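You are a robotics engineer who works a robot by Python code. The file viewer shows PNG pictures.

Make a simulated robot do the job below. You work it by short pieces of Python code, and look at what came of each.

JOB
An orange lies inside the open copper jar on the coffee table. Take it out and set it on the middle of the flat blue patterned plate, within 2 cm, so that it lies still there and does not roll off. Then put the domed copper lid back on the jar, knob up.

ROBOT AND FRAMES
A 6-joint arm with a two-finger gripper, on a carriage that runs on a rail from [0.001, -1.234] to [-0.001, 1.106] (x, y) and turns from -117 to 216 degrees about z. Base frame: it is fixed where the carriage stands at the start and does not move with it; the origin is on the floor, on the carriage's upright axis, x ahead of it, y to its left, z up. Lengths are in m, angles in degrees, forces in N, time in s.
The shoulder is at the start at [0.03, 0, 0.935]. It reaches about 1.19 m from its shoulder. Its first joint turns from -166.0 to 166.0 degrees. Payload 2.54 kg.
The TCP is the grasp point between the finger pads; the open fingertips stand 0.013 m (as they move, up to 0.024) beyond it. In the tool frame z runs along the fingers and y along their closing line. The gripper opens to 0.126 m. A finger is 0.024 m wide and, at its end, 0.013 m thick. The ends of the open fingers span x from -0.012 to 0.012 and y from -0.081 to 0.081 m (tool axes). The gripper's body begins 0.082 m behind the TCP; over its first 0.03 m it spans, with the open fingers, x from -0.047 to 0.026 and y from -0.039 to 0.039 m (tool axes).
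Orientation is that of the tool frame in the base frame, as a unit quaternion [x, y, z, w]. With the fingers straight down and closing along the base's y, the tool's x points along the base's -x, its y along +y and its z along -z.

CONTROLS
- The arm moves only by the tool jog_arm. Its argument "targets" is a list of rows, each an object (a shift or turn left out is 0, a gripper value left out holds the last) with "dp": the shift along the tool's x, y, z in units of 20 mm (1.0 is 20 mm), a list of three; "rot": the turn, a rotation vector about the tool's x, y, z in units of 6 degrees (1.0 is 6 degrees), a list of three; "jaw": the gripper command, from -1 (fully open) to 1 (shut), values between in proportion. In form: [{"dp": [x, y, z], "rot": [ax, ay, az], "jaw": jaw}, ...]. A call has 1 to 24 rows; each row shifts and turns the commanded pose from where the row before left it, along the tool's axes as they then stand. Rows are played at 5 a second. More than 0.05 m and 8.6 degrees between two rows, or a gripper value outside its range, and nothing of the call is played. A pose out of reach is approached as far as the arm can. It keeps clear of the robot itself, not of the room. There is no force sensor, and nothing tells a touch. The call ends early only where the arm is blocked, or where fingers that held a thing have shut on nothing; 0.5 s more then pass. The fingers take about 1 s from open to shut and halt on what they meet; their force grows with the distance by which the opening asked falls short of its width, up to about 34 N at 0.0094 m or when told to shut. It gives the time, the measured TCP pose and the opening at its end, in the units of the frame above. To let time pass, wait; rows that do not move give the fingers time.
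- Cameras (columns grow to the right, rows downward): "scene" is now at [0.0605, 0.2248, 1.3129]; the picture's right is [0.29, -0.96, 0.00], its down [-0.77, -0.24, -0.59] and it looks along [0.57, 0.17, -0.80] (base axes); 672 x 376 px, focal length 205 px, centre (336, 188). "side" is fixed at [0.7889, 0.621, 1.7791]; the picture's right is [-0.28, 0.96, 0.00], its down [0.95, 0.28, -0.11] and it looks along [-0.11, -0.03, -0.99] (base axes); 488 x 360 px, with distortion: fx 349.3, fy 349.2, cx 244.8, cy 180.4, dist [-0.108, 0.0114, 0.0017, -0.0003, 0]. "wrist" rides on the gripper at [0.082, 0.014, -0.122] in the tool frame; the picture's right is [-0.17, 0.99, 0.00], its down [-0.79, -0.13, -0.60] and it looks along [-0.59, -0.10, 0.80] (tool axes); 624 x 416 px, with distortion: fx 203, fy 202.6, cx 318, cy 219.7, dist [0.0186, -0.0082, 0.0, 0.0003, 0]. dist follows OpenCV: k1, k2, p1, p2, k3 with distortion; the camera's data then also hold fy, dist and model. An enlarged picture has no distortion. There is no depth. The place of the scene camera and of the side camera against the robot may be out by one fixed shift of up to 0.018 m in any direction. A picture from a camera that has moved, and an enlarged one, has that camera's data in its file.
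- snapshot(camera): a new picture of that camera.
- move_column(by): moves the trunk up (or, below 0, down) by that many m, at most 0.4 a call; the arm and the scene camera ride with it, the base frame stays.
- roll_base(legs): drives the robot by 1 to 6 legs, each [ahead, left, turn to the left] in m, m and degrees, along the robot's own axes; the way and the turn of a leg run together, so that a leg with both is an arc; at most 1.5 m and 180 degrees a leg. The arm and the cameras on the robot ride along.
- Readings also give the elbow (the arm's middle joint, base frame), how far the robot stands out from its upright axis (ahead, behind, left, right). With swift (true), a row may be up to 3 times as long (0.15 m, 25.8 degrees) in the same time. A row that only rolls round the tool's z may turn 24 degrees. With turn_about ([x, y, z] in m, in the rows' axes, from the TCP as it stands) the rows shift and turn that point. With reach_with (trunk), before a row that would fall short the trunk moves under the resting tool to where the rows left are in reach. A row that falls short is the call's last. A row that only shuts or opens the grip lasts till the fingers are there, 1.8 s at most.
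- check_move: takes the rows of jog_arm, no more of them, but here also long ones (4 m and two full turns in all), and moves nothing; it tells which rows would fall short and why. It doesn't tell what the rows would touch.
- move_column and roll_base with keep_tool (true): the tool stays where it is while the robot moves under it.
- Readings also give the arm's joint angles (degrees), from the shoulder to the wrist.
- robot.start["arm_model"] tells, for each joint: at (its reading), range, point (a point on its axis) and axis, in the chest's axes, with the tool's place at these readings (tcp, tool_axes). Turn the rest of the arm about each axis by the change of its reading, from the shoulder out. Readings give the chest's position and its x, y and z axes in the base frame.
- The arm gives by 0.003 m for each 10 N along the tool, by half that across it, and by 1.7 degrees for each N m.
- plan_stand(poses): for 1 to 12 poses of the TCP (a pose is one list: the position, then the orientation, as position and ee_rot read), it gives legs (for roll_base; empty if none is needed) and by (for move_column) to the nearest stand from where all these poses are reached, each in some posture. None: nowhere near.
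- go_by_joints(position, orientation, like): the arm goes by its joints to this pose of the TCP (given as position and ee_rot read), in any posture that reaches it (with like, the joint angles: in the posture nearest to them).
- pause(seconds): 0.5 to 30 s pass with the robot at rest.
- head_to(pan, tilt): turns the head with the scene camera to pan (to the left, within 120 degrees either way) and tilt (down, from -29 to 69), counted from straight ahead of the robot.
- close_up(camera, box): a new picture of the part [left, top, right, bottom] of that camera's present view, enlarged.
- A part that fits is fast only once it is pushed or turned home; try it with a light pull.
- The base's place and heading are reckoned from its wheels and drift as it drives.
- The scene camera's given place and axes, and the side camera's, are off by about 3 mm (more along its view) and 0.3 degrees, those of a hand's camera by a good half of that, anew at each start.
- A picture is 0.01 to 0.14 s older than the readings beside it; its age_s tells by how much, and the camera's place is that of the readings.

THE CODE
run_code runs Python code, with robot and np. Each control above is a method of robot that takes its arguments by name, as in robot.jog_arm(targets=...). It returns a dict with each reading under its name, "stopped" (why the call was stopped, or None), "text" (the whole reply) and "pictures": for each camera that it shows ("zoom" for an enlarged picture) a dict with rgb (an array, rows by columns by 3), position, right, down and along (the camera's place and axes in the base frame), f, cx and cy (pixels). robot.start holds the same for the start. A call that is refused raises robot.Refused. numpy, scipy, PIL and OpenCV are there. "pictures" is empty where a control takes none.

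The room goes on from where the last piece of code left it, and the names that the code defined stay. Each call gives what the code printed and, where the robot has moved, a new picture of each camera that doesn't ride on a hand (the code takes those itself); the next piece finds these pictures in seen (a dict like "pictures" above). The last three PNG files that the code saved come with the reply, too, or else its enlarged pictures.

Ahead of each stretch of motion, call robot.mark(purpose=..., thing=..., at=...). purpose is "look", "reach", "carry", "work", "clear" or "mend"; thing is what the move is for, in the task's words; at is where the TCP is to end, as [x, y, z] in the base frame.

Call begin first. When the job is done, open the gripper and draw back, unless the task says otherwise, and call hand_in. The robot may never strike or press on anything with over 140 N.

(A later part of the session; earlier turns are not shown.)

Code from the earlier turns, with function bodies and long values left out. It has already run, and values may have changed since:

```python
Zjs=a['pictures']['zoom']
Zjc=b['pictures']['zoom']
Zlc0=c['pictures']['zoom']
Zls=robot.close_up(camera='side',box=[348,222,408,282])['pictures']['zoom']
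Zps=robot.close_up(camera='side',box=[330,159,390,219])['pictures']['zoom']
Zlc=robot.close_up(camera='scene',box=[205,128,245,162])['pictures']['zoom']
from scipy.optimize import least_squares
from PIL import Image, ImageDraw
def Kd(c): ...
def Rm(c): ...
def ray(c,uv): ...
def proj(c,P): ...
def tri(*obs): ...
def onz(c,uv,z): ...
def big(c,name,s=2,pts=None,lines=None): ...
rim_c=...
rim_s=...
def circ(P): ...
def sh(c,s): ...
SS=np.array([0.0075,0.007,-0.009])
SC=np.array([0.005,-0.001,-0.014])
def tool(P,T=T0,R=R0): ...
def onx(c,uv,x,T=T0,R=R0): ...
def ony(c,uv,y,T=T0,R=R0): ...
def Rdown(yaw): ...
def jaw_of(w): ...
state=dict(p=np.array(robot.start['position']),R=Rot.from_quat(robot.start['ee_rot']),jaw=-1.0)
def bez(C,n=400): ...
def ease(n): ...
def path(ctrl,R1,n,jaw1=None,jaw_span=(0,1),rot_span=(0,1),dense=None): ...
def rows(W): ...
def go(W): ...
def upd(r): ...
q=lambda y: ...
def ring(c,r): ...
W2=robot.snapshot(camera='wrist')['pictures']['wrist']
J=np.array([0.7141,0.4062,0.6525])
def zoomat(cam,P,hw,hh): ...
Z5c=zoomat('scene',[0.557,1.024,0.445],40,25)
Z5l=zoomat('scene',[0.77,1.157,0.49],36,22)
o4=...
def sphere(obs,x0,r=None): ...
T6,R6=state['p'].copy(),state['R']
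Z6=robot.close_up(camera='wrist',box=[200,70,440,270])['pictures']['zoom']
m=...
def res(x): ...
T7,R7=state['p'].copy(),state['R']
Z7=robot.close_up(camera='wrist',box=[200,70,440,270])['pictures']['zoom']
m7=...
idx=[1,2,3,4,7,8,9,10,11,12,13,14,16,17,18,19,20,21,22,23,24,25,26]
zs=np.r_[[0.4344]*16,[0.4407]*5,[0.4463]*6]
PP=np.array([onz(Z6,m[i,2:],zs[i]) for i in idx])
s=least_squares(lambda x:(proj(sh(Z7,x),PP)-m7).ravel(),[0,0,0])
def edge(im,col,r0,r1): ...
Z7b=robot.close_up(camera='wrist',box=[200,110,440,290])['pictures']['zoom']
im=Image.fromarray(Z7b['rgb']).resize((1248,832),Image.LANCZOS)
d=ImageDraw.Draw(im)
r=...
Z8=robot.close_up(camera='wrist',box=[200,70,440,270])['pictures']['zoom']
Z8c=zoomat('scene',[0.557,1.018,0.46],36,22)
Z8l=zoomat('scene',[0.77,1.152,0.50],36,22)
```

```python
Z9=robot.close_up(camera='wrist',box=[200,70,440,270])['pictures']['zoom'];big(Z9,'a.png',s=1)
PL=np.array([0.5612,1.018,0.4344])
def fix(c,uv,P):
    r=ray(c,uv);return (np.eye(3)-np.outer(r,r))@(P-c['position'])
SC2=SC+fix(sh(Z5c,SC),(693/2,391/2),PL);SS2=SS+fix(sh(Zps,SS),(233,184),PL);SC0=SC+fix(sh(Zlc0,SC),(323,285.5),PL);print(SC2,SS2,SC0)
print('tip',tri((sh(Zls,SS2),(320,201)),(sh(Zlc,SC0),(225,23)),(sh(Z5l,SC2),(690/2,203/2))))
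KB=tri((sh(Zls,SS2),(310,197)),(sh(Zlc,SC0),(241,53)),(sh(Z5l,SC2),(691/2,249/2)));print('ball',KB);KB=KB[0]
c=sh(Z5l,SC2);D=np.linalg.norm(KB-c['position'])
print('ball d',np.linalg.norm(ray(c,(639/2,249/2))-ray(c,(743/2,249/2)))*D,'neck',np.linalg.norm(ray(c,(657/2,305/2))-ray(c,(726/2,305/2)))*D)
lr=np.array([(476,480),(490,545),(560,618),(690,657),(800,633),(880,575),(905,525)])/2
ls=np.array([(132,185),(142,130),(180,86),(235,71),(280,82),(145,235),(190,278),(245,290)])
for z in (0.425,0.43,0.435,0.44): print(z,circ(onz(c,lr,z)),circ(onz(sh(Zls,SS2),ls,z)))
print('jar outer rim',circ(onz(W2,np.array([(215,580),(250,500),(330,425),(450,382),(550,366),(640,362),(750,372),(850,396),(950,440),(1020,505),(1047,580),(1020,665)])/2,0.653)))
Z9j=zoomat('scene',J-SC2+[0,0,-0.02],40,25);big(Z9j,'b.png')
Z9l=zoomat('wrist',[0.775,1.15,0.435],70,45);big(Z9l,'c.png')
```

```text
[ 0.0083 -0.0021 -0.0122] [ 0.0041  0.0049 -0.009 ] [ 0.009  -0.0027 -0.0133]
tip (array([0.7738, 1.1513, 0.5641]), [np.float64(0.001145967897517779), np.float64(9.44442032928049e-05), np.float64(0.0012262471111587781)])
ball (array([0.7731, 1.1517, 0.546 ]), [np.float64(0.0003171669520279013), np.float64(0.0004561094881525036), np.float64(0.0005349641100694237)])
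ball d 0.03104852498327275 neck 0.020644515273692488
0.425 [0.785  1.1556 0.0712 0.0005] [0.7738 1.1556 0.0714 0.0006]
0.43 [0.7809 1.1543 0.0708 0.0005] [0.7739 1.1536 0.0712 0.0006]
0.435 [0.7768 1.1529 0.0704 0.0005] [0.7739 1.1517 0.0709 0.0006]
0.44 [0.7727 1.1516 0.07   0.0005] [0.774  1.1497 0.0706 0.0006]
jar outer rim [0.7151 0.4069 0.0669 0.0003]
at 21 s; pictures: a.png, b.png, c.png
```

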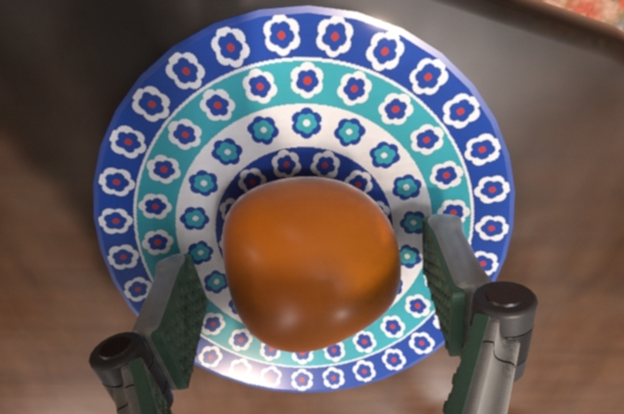

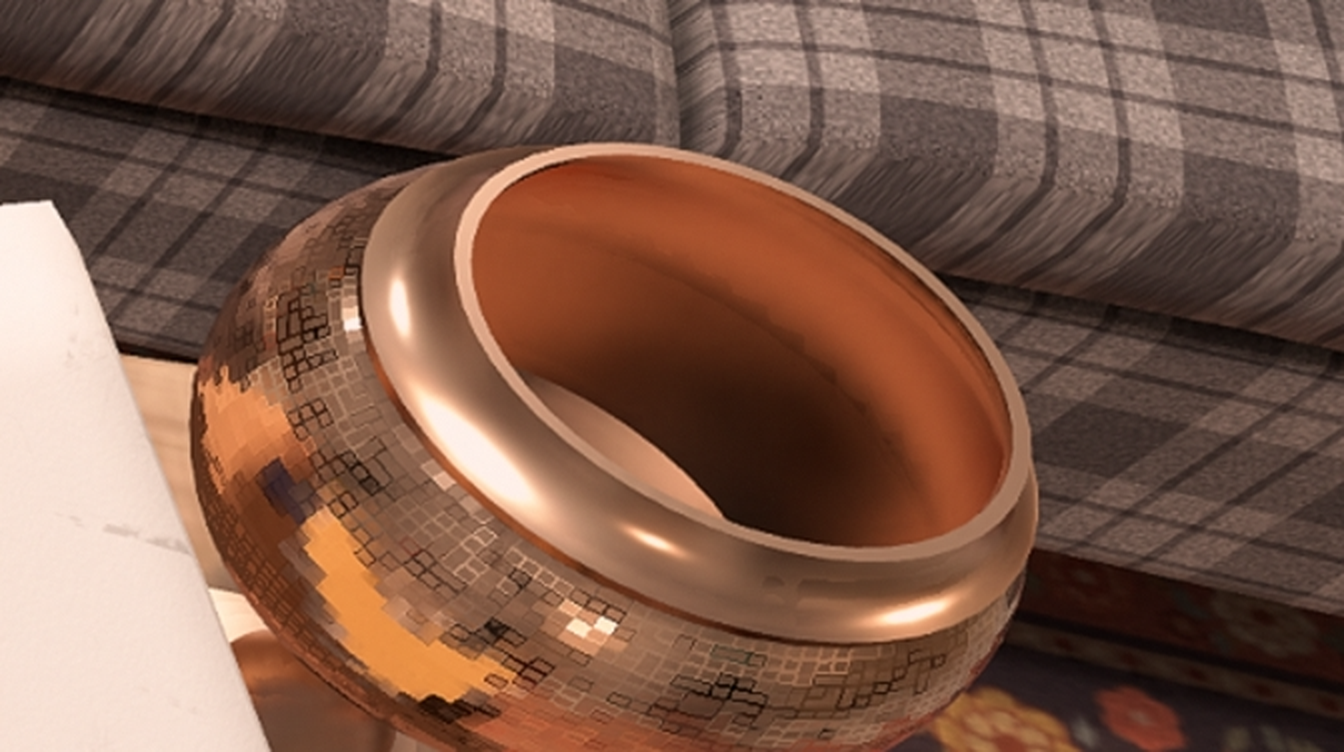

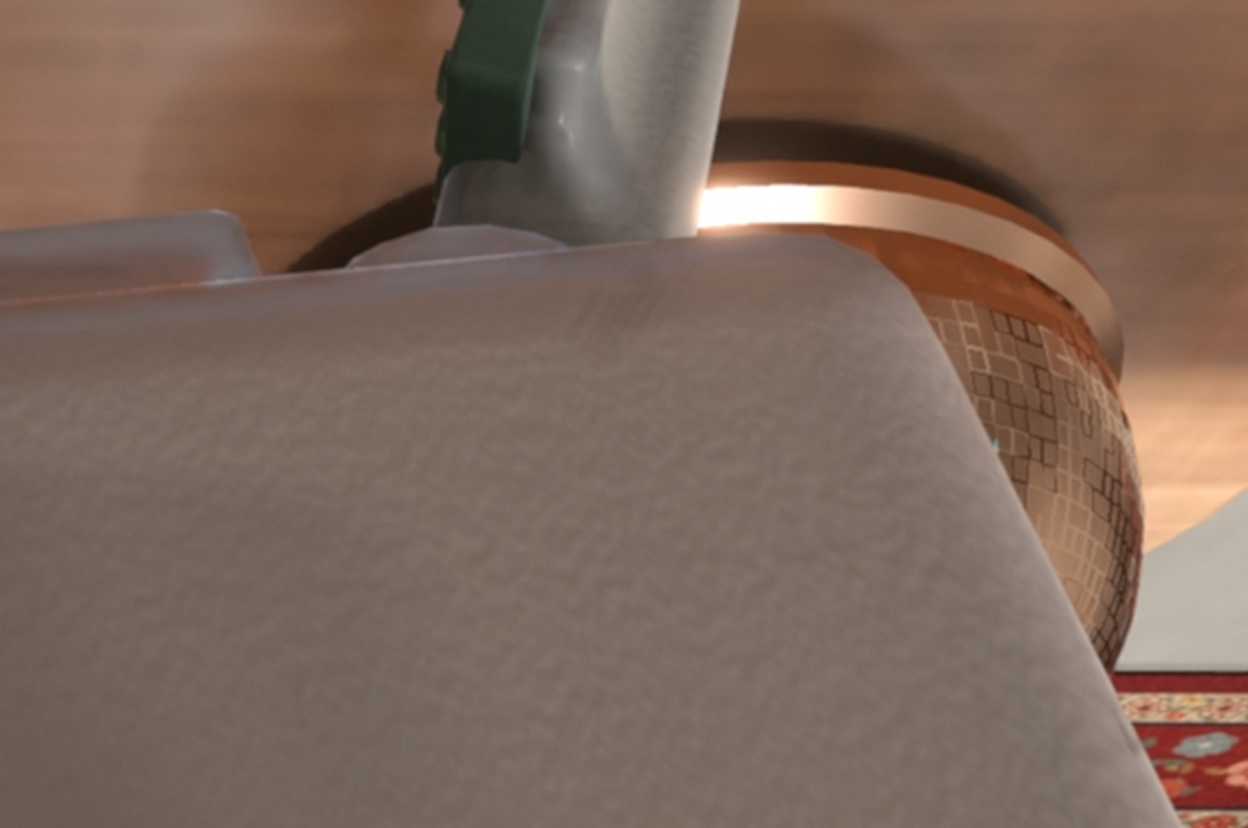

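```python
p=state['p']
A=bez([p,p+[0,0,0.045]]);B=bez([A[-1],A[-1]+[0,0,0.10],[0.66,1.08,0.66],[0.7735,1.1515,0.665],[0.7735,1.1515,0.60]])
W=path(None,Rdown(10.3),15,jaw_of(0.055),(0.35,0.9),dense=np.r_[A,B[1:]])
t=robot.check_move(targets=rows(W+[(np.array([0.7735,1.1515,0.545]),Rdown(10.3),0)]))['text'];print(t,max(np.linalg.norm(r['dp']) for r in rows(W))*0.02)
if t.startswith('every row'):
    robot.mark(purpose='reach',thing='domed copper lid',at=[0.7735,1.1515,0.551])
    r=go(W)
    T10,R10=state['p'].copy(),state['R']
    Z10=robot.close_up(camera='wrist',box=[220,90,420,250])['pictures']['zoom'];big(Z10,'a.png',pts=[KB],lines=[ring([0.7735,1.1515,0.437],0.0705)])
    Z10c=zoomat('scene',[0.77,1.152,0.54],36,24);big(Z10c,'b.png')
    Z10p=zoomat('scene',[0.557,1.018,0.46],36,22);big(Z10p,'c.png',s=1)
```

```text
every row is in reach 0.03792754631803232
time_s: 24.2
position: [0.7729, 1.1506, 0.6002]
ee_rot: [-0.089, 0.996, 0.002, 0.001]
grip_width: 0.0538
joint angles: [-31.1, 73.0, 0.0, 123.9, 0.2, 89.8, 21.0]
elbow: [0.3945, 0.9198, 1.0655]
joints allow a turn about the tool's z of: [150.0, -190.0]
trunk travel left (down, up): [-0.155, 0.335]
robot x, y, heading: [-0.001, 0.7011, 0.3]
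stands out: [0.827, 0.238, 0.637, 2.163]
chest position: [-0.0012, 0.6991, 0.9355]
chest axes: [[1.0, 0.0031, 0.0], [-0.0031, 1.0, 0.0], [0.0, 0.0, 1.0]]
head pan, tilt: [17.1, 53.6]
aim [0.7735 1.1515 0.6   ] err [-0.0006 -0.0009  0.0002] [ 0.2386 -0.0936 -0.0875]
at 24 s; pictures: scene, side, a.png, b.png, c.png
```

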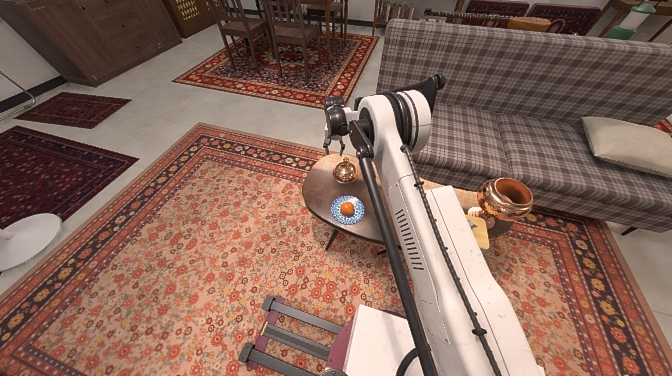

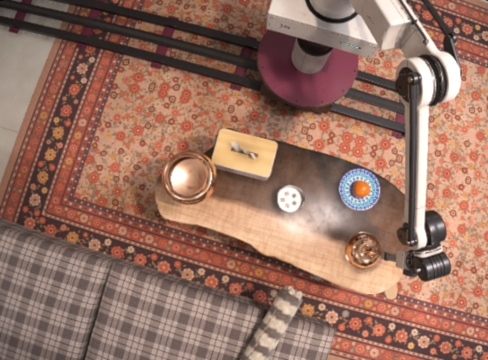

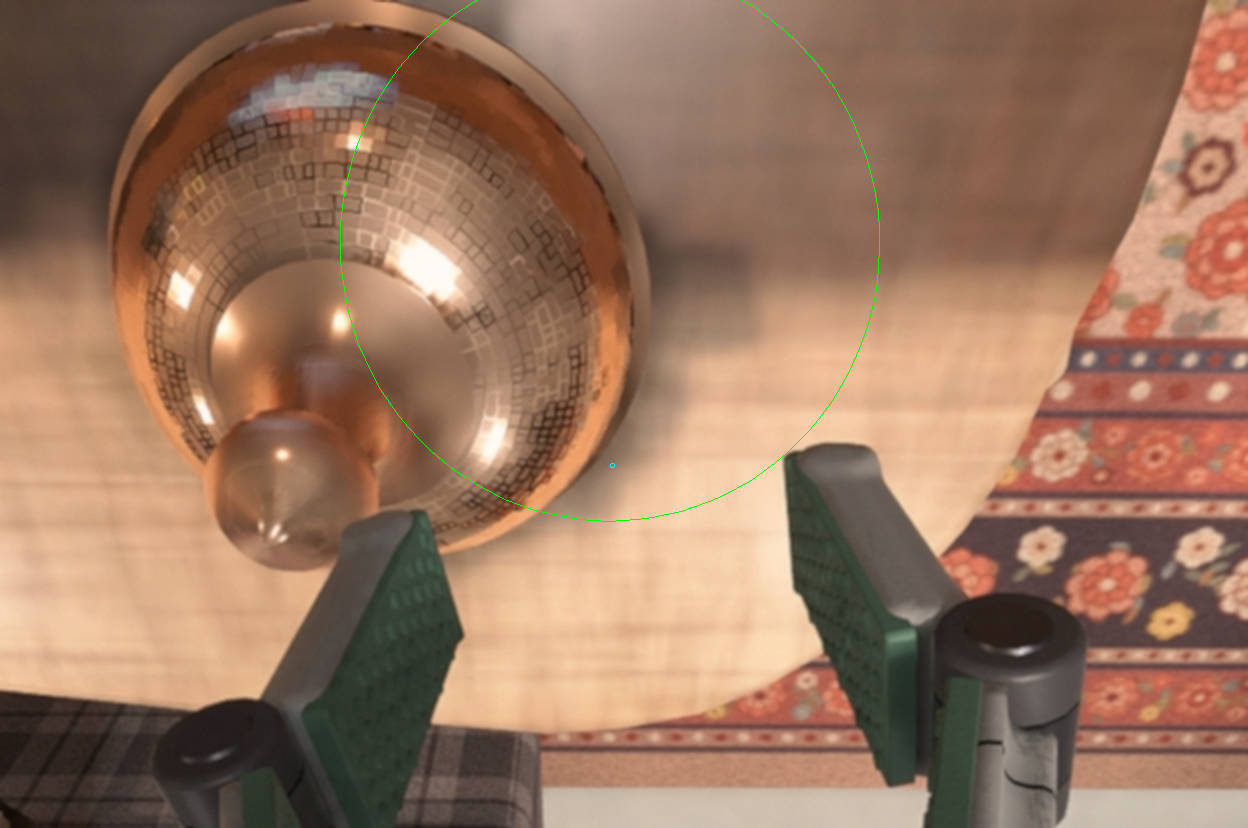

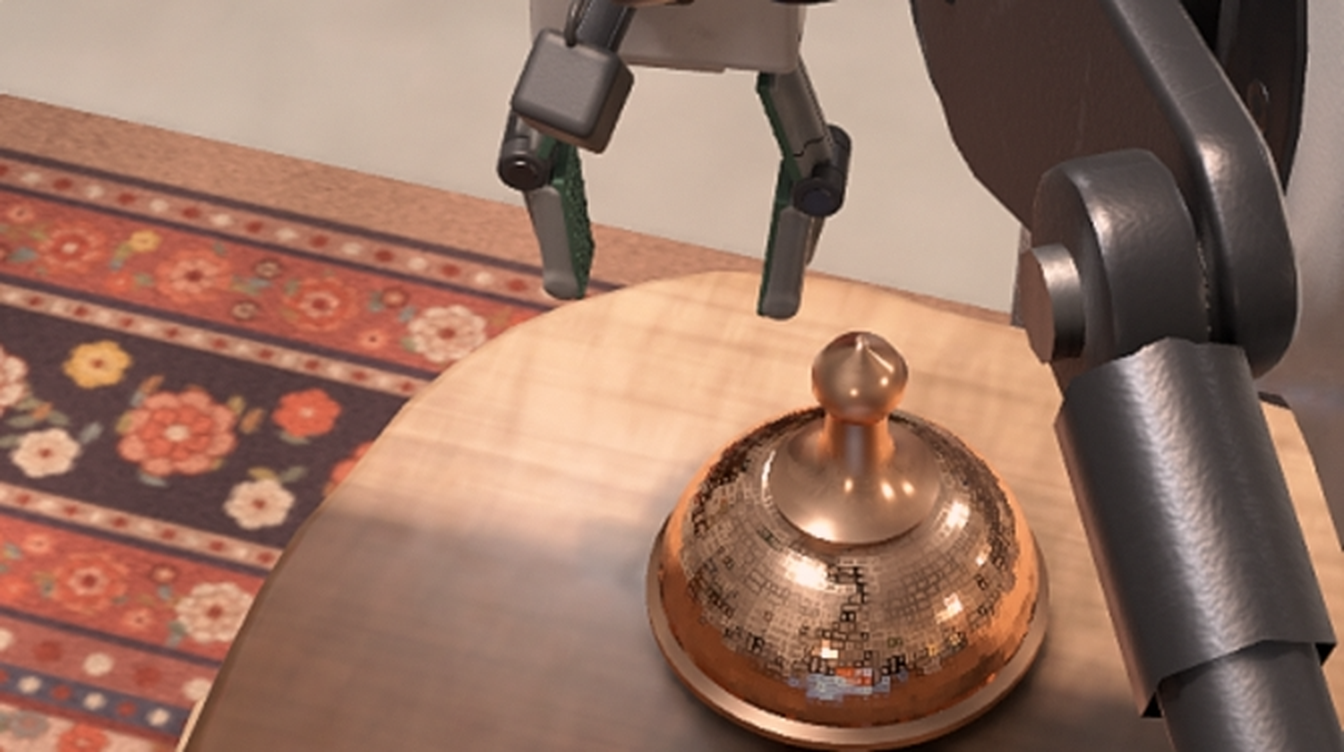

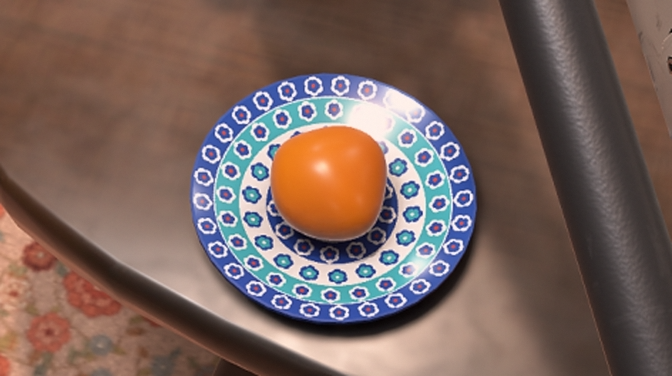

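```python
Z11=robot.close_up(camera='wrist',box=[190,70,390,230])['pictures']['zoom']
Z11s=zoomat('side',[0.778,1.09,0.50],30,26)
kb=np.array([(295,409),(350,428),(378,485),(330,562),(295,571),(240,552),(205,485),(228,430)])/2
def sph(c,p,r,x0):
    d=ray(c,p);s=least_squares(lambda x:np.linalg.norm(np.cross(d,x-c['position']),axis=1)-r,x0);return s.x
k=sph(Z10,kb,0.0155,[0.78,1.09,0.546]);print(k)
uvk=proj(Z10,k)
K2=tri((Z10,uvk),(sh(Z10c,SC2),(860/2,377/2)));print(K2,onz(Z10,uvk,0.546),onz(sh(Z10c,SC2),(860/2,377/2),0.546))
lw=np.array([(108,230),(128,135),(185,55),(270,8),(430,10),(520,58),(590,135),(640,235),(651,310),(635,395)])/2
for z in (0.433,0.437,0.441): print(z,circ(onz(Z10,lw,z)))
K2=onz(Z10,uvk,0.546)
big(Z11,'a.png',pts=[K2],lines=[ring([K2[0],K2[1],0.437],0.0705),ring(K2,0.0155)])
big(sh(Z11s,SS2),'b.png',pts=[K2],lines=[ring([K2[0],K2[1],0.437],0.0705)])
S11=robot.snapshot(camera='side')['pictures']['side']
d=dict(S11);d['rgb']=np.clip(3*np.abs(S11['rgb'].astype(float)-robot.start['pictures']['side']['rgb']),0,255);big(d,'c.png')
```

```text
[0.7816 1.0911 0.5395]
(array([0.7794, 1.0923, 0.5464]), [np.float64(0.0014665344930895044), np.float64(0.0014665344930892062)]) [0.7783 1.0932 0.546 ] [0.7815 1.0918 0.546 ]
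0.433 [0.7827 1.09   0.0723 0.0003]
0.437 [0.7813 1.0909 0.0713 0.0003]
0.441 [0.78   1.0917 0.0703 0.0003]
at 24 s; pictures: a.png, b.png, c.png
```

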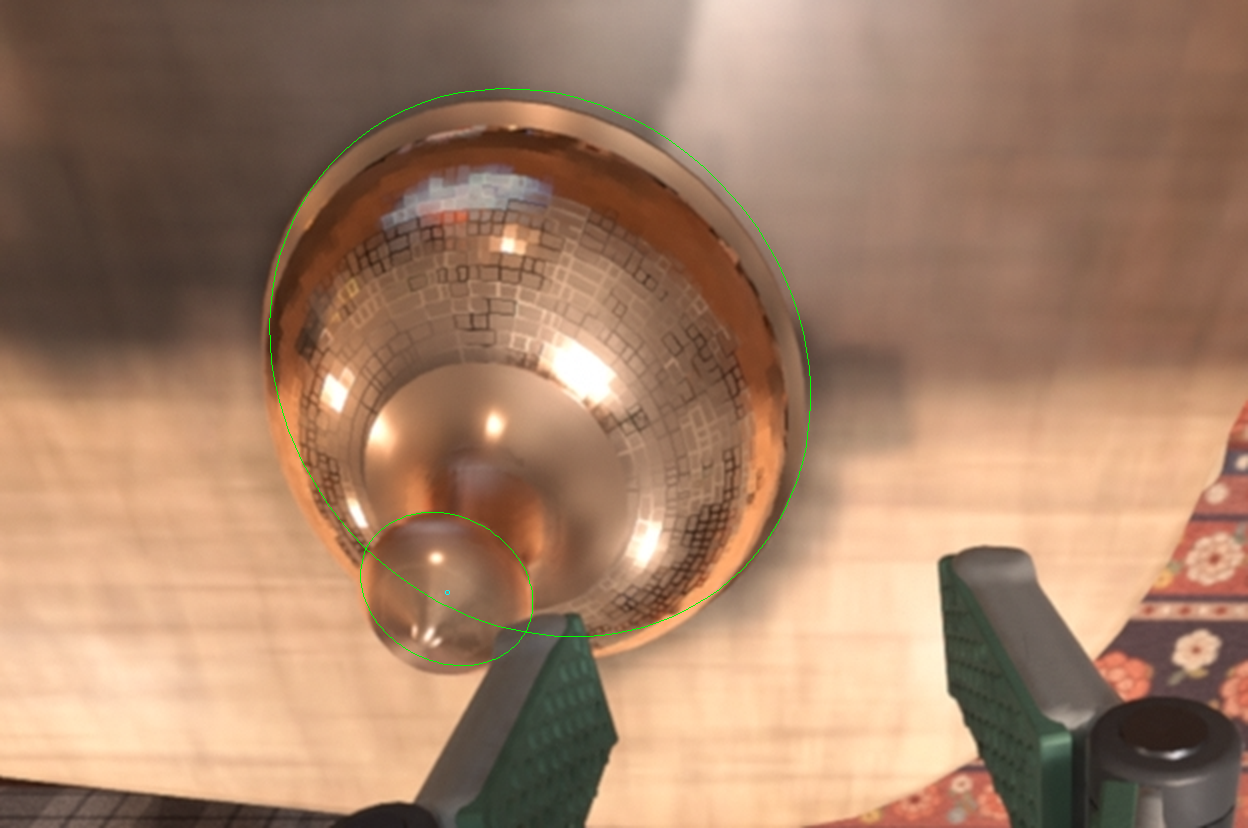

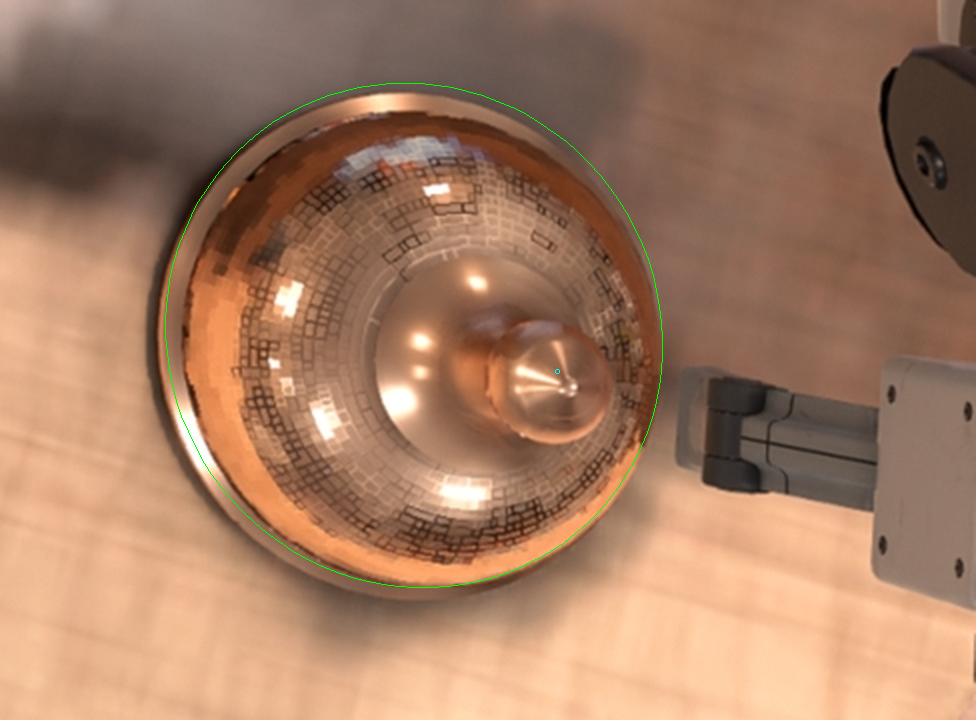

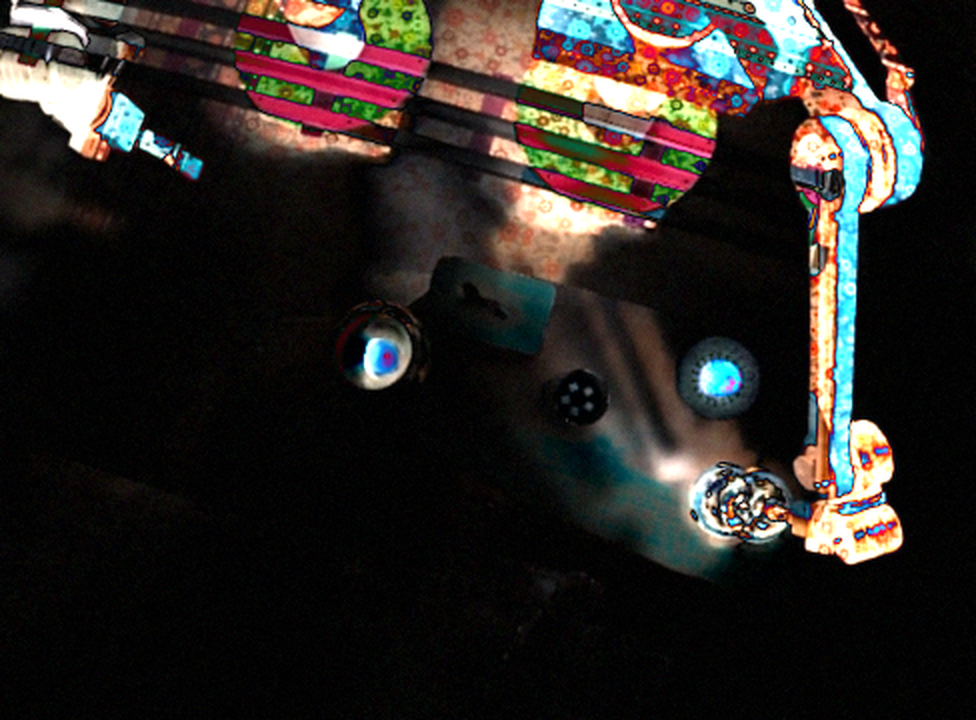

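```python
G=np.array([0.7802,1.0908,0.549]);p=state['p']
robot.mark(purpose='reach',thing='domed copper lid',at=G.tolist())
A=bez([p,[0.777,1.115,0.607],[G[0],G[1],0.61],[G[0],G[1],0.58]]);B=bez([A[-1],G])
r=go(path(None,Rdown(10.3),9,dense=np.r_[A,B[1:]]))
T12,R12=state['p'].copy(),state['R']
Z12=robot.close_up(camera='wrist',box=[210,90,430,270])['pictures']['zoom'];big(Z12,'a.png',pts=[[0.7808,1.0915,0.543]],lines=[ring([0.7808,1.0915,0.439],0.0708)])
Z12c=zoomat('scene',[0.775,1.092,0.53],36,24);big(Z12c,'b.png')
Z12s=zoomat('side',[0.778,1.09,0.53],30,26);big(Z12s,'c.png')
```

```text
time_s: 26.4
position: [0.7806, 1.092, 0.5483]
ee_rot: [-0.089, 0.996, 0.002, 0.001]
grip_width: 0.0538
joint angles: [-27.3, 75.0, 0.0, 130.1, 0.2, 89.8, 17.3]
elbow: [0.4136, 0.9001, 1.0508]
joints allow a turn about the tool's z of: [150.0, -190.0]
trunk travel left (down, up): [-0.155, 0.335]
robot x, y, heading: [-0.001, 0.7011, 0.3]
stands out: [0.834, 0.238, 0.637, 2.163]
chest position: [-0.0012, 0.6991, 0.9355]
chest axes: [[1.0, 0.0031, 0.0], [-0.0031, 1.0, 0.0], [0.0, 0.0, 1.0]]
head pan, tilt: [17.1, 53.6]
aim [0.7802 1.0908 0.549 ] err [ 0.0004  0.0012 -0.0007] [ 0.2386 -0.0936 -0.0875]
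at 26 s; pictures: scene, side, a.png, b.png, c.png
```

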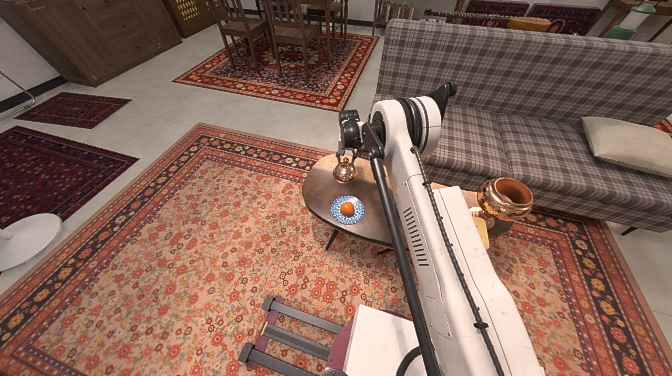

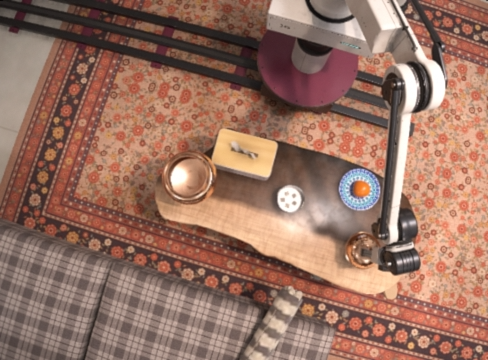

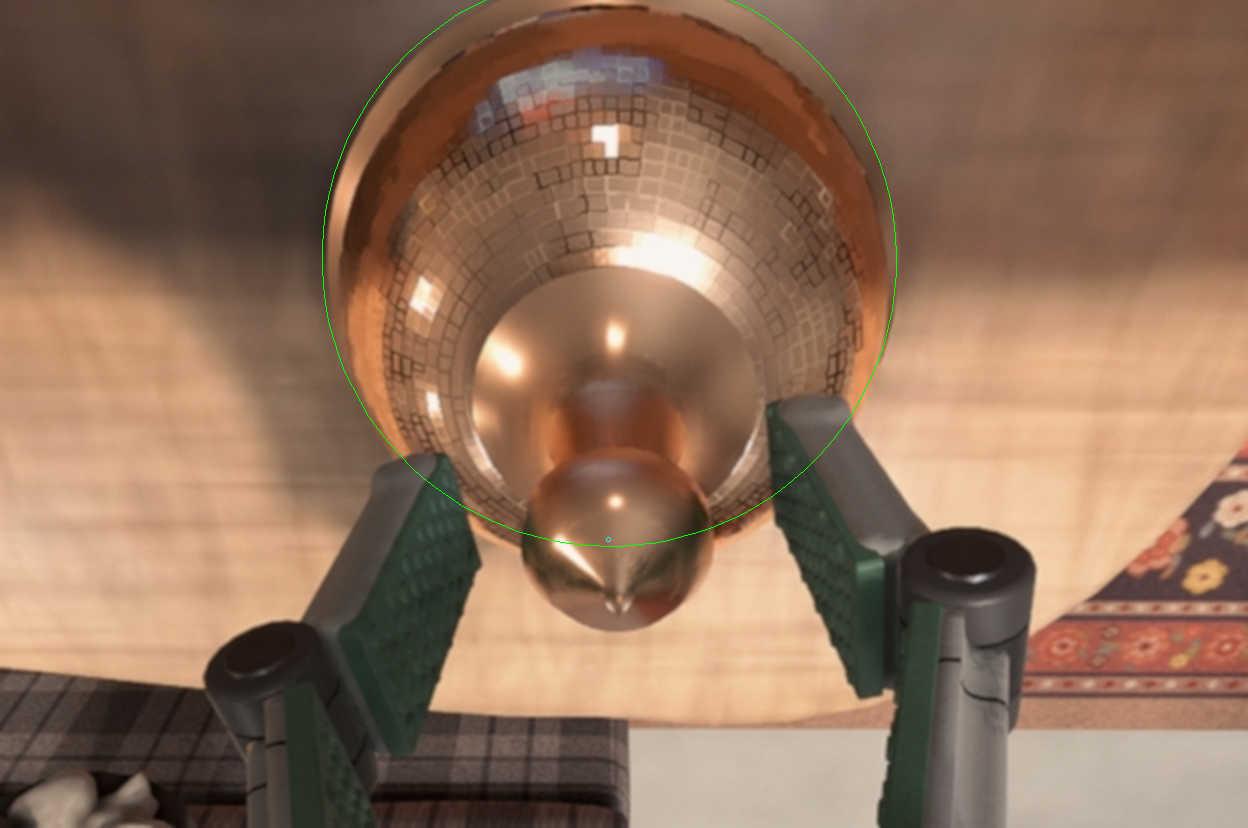

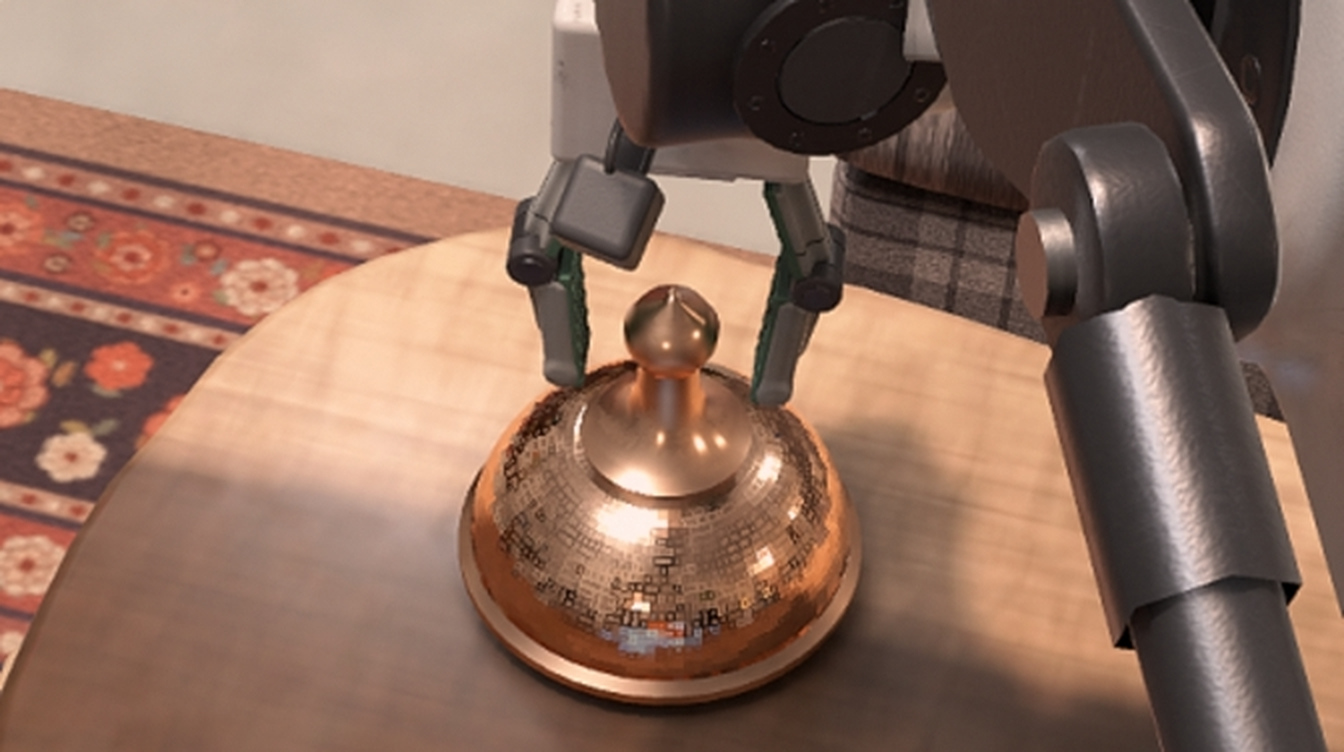

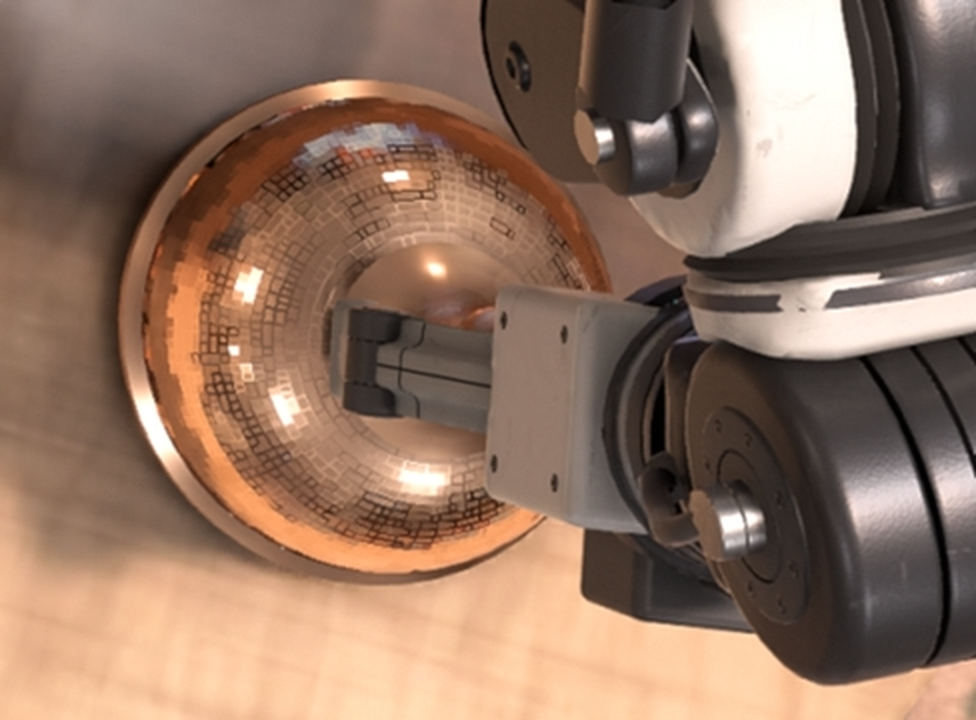

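```python
Z12b=robot.close_up(camera='wrist',box=[200,70,440,270])['pictures']['zoom']
r=robot.jog_arm(targets=[dict(jaw=1.0)]);upd(r);state['jaw']=1.0
T13,R13=state['p'].copy(),state['R']
Z13=robot.close_up(camera='wrist',box=[200,70,440,270])['pictures']['zoom'];big(Z13,'a.png')
Z13c=zoomat('scene',[0.775,1.092,0.53],36,24);big(Z13c,'b.png')
rim9=np.array([(471,255),(490,202),(550,163),(620,154),(720,169),(830,222),(930,300),(995,390),(1013,450),(995,500),(940,536),(860,548),(760,533),(660,490),(560,420),(495,335)])/2
for z in (0.648,0.6525,0.657): print(z,circ(onz(sh(Z9j,SC2),rim9,z)),circ(onz(sh(Zjc,SC0),rim_c,z)),circ(onz(sh(Zjs,SS2),rim_s,z)))
```

```text
time_s: 27.3
position: [0.7806, 1.0922, 0.5482]
ee_rot: [-0.089, 0.996, 0.002, 0.001]
grip_width: 0.0216
joint angles: [-27.3, 75.0, 0.0, 130.1, 0.1, 89.8, 17.3]
elbow: [0.4136, 0.9001, 1.0508]
joints allow a turn about the tool's z of: [150.0, -190.0]
trunk travel left (down, up): [-0.155, 0.335]
robot x, y, heading: [-0.001, 0.7011, 0.3]
stands out: [0.834, 0.238, 0.637, 2.163]
chest position: [-0.0012, 0.6991, 0.9355]
chest axes: [[1.0, 0.0031, 0.0], [-0.0031, 1.0, 0.0], [0.0, 0.0, 1.0]]
head pan, tilt: [17.1, 53.6]
0.648 [0.7198 0.4003 0.0622 0.001 ] [0.7203 0.4075 0.0622 0.0003] [0.7116 0.4059 0.062  0.0004]
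0.6525 [0.7153 0.4039 0.0618 0.001 ] [0.7158 0.4062 0.0617 0.0003] [0.7119 0.4068 0.0617 0.0004]
0.657 [0.7108 0.4075 0.0614 0.0009] [0.7113 0.4049 0.0613 0.0003] [0.7122 0.4076 0.0615 0.0004]
at 27 s; pictures: scene, side, a.png, b.png
```

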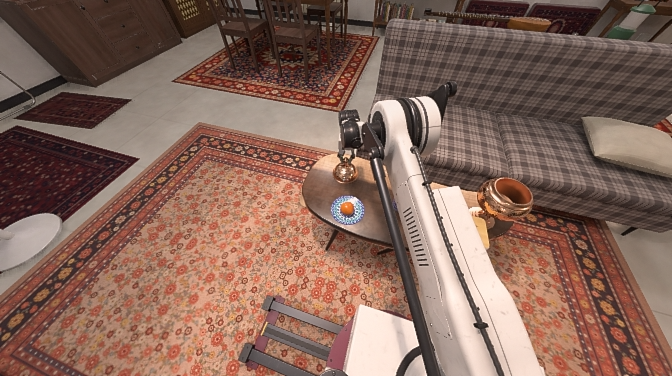

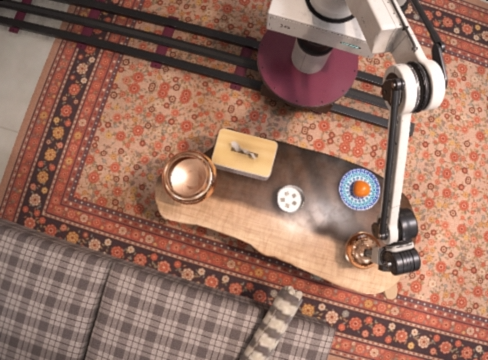

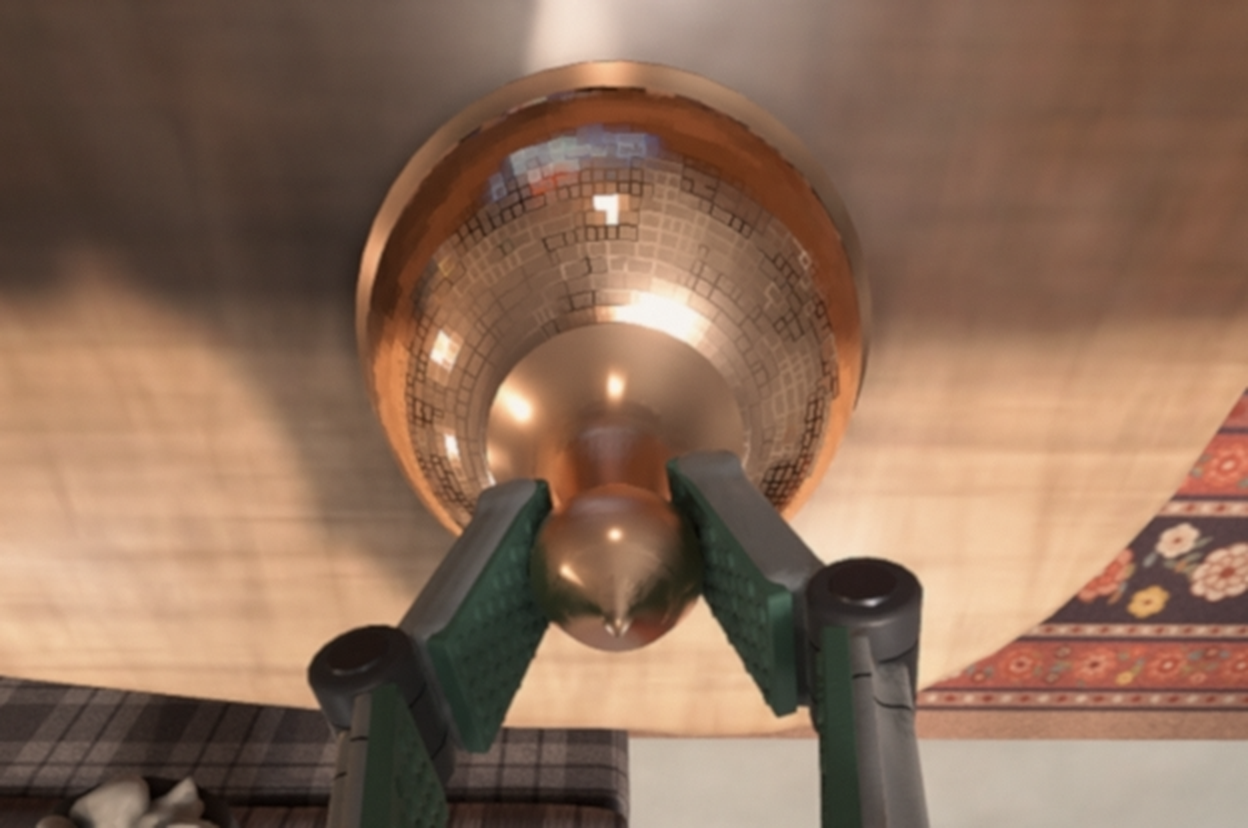

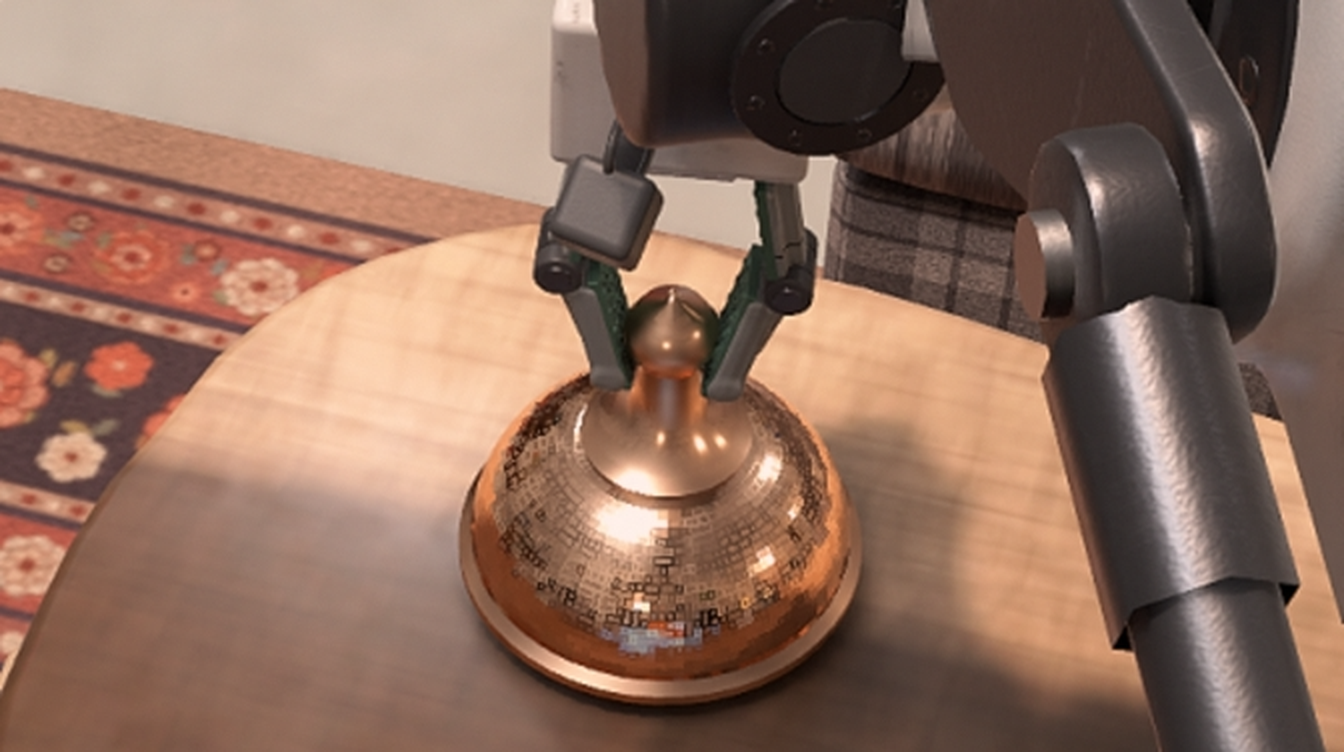

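```python
p=state['p']
robot.mark(purpose='carry',thing='domed copper lid',at=[0.715,0.405,0.765])
W=path([p+[0,0,0.16],[0.76,0.92,0.83],[0.73,0.62,0.86],[0.718,0.465,0.822]],Rdown(10.3),24)
print(max(np.linalg.norm(r['dp']) for r in rows(W))*0.02,robot.check_move(targets=rows(W))['text'])
r=go(W)
T14,R14=state['p'].copy(),state['R']
Z14=robot.close_up(camera='wrist',box=[200,70,440,270])['pictures']['zoom'];big(Z14,'a.png',lines=[ring([0.715,0.405,0.6525],0.0618)])
Z14c=zoomat('scene',[0.71,0.44,0.72],55,35);big(Z14c,'b.png')
Z14s=zoomat('side',[0.71,0.42,0.68],50,40);big(Z14s,'c.png')
```

```text
0.04760833017470716 every row is in reach
time_s: 32.5
position: [0.7183, 0.4639, 0.8245]
ee_rot: [-0.089, 0.996, -0.002, -0.002]
grip_width: 0.0216
joint angles: [18.8, 38.9, 0.0, 122.6, -0.2, 90.1, -29.0]
elbow: [0.2951, 0.6075, 1.2822]
joints allow a turn about the tool's z of: [200.0, -140.0]
trunk travel left (down, up): [-0.155, 0.335]
robot x, y, heading: [-0.001, 0.7011, 0.3]
stands out: [0.769, 0.237, 0.637, 2.163]
chest position: [-0.0011, 0.699, 0.9355]
chest axes: [[1.0, 0.0031, -0.0001], [-0.0031, 1.0, 0.0001], [0.0001, -0.0001, 1.0]]
head pan, tilt: [17.1, 53.6]
aim [0.718 0.465 0.822] err [ 0.0003 -0.0011  0.0025] [-0.2488  0.2077 -0.0875]
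at 33 s; pictures: scene, side, a.png, b.png, c.png
```

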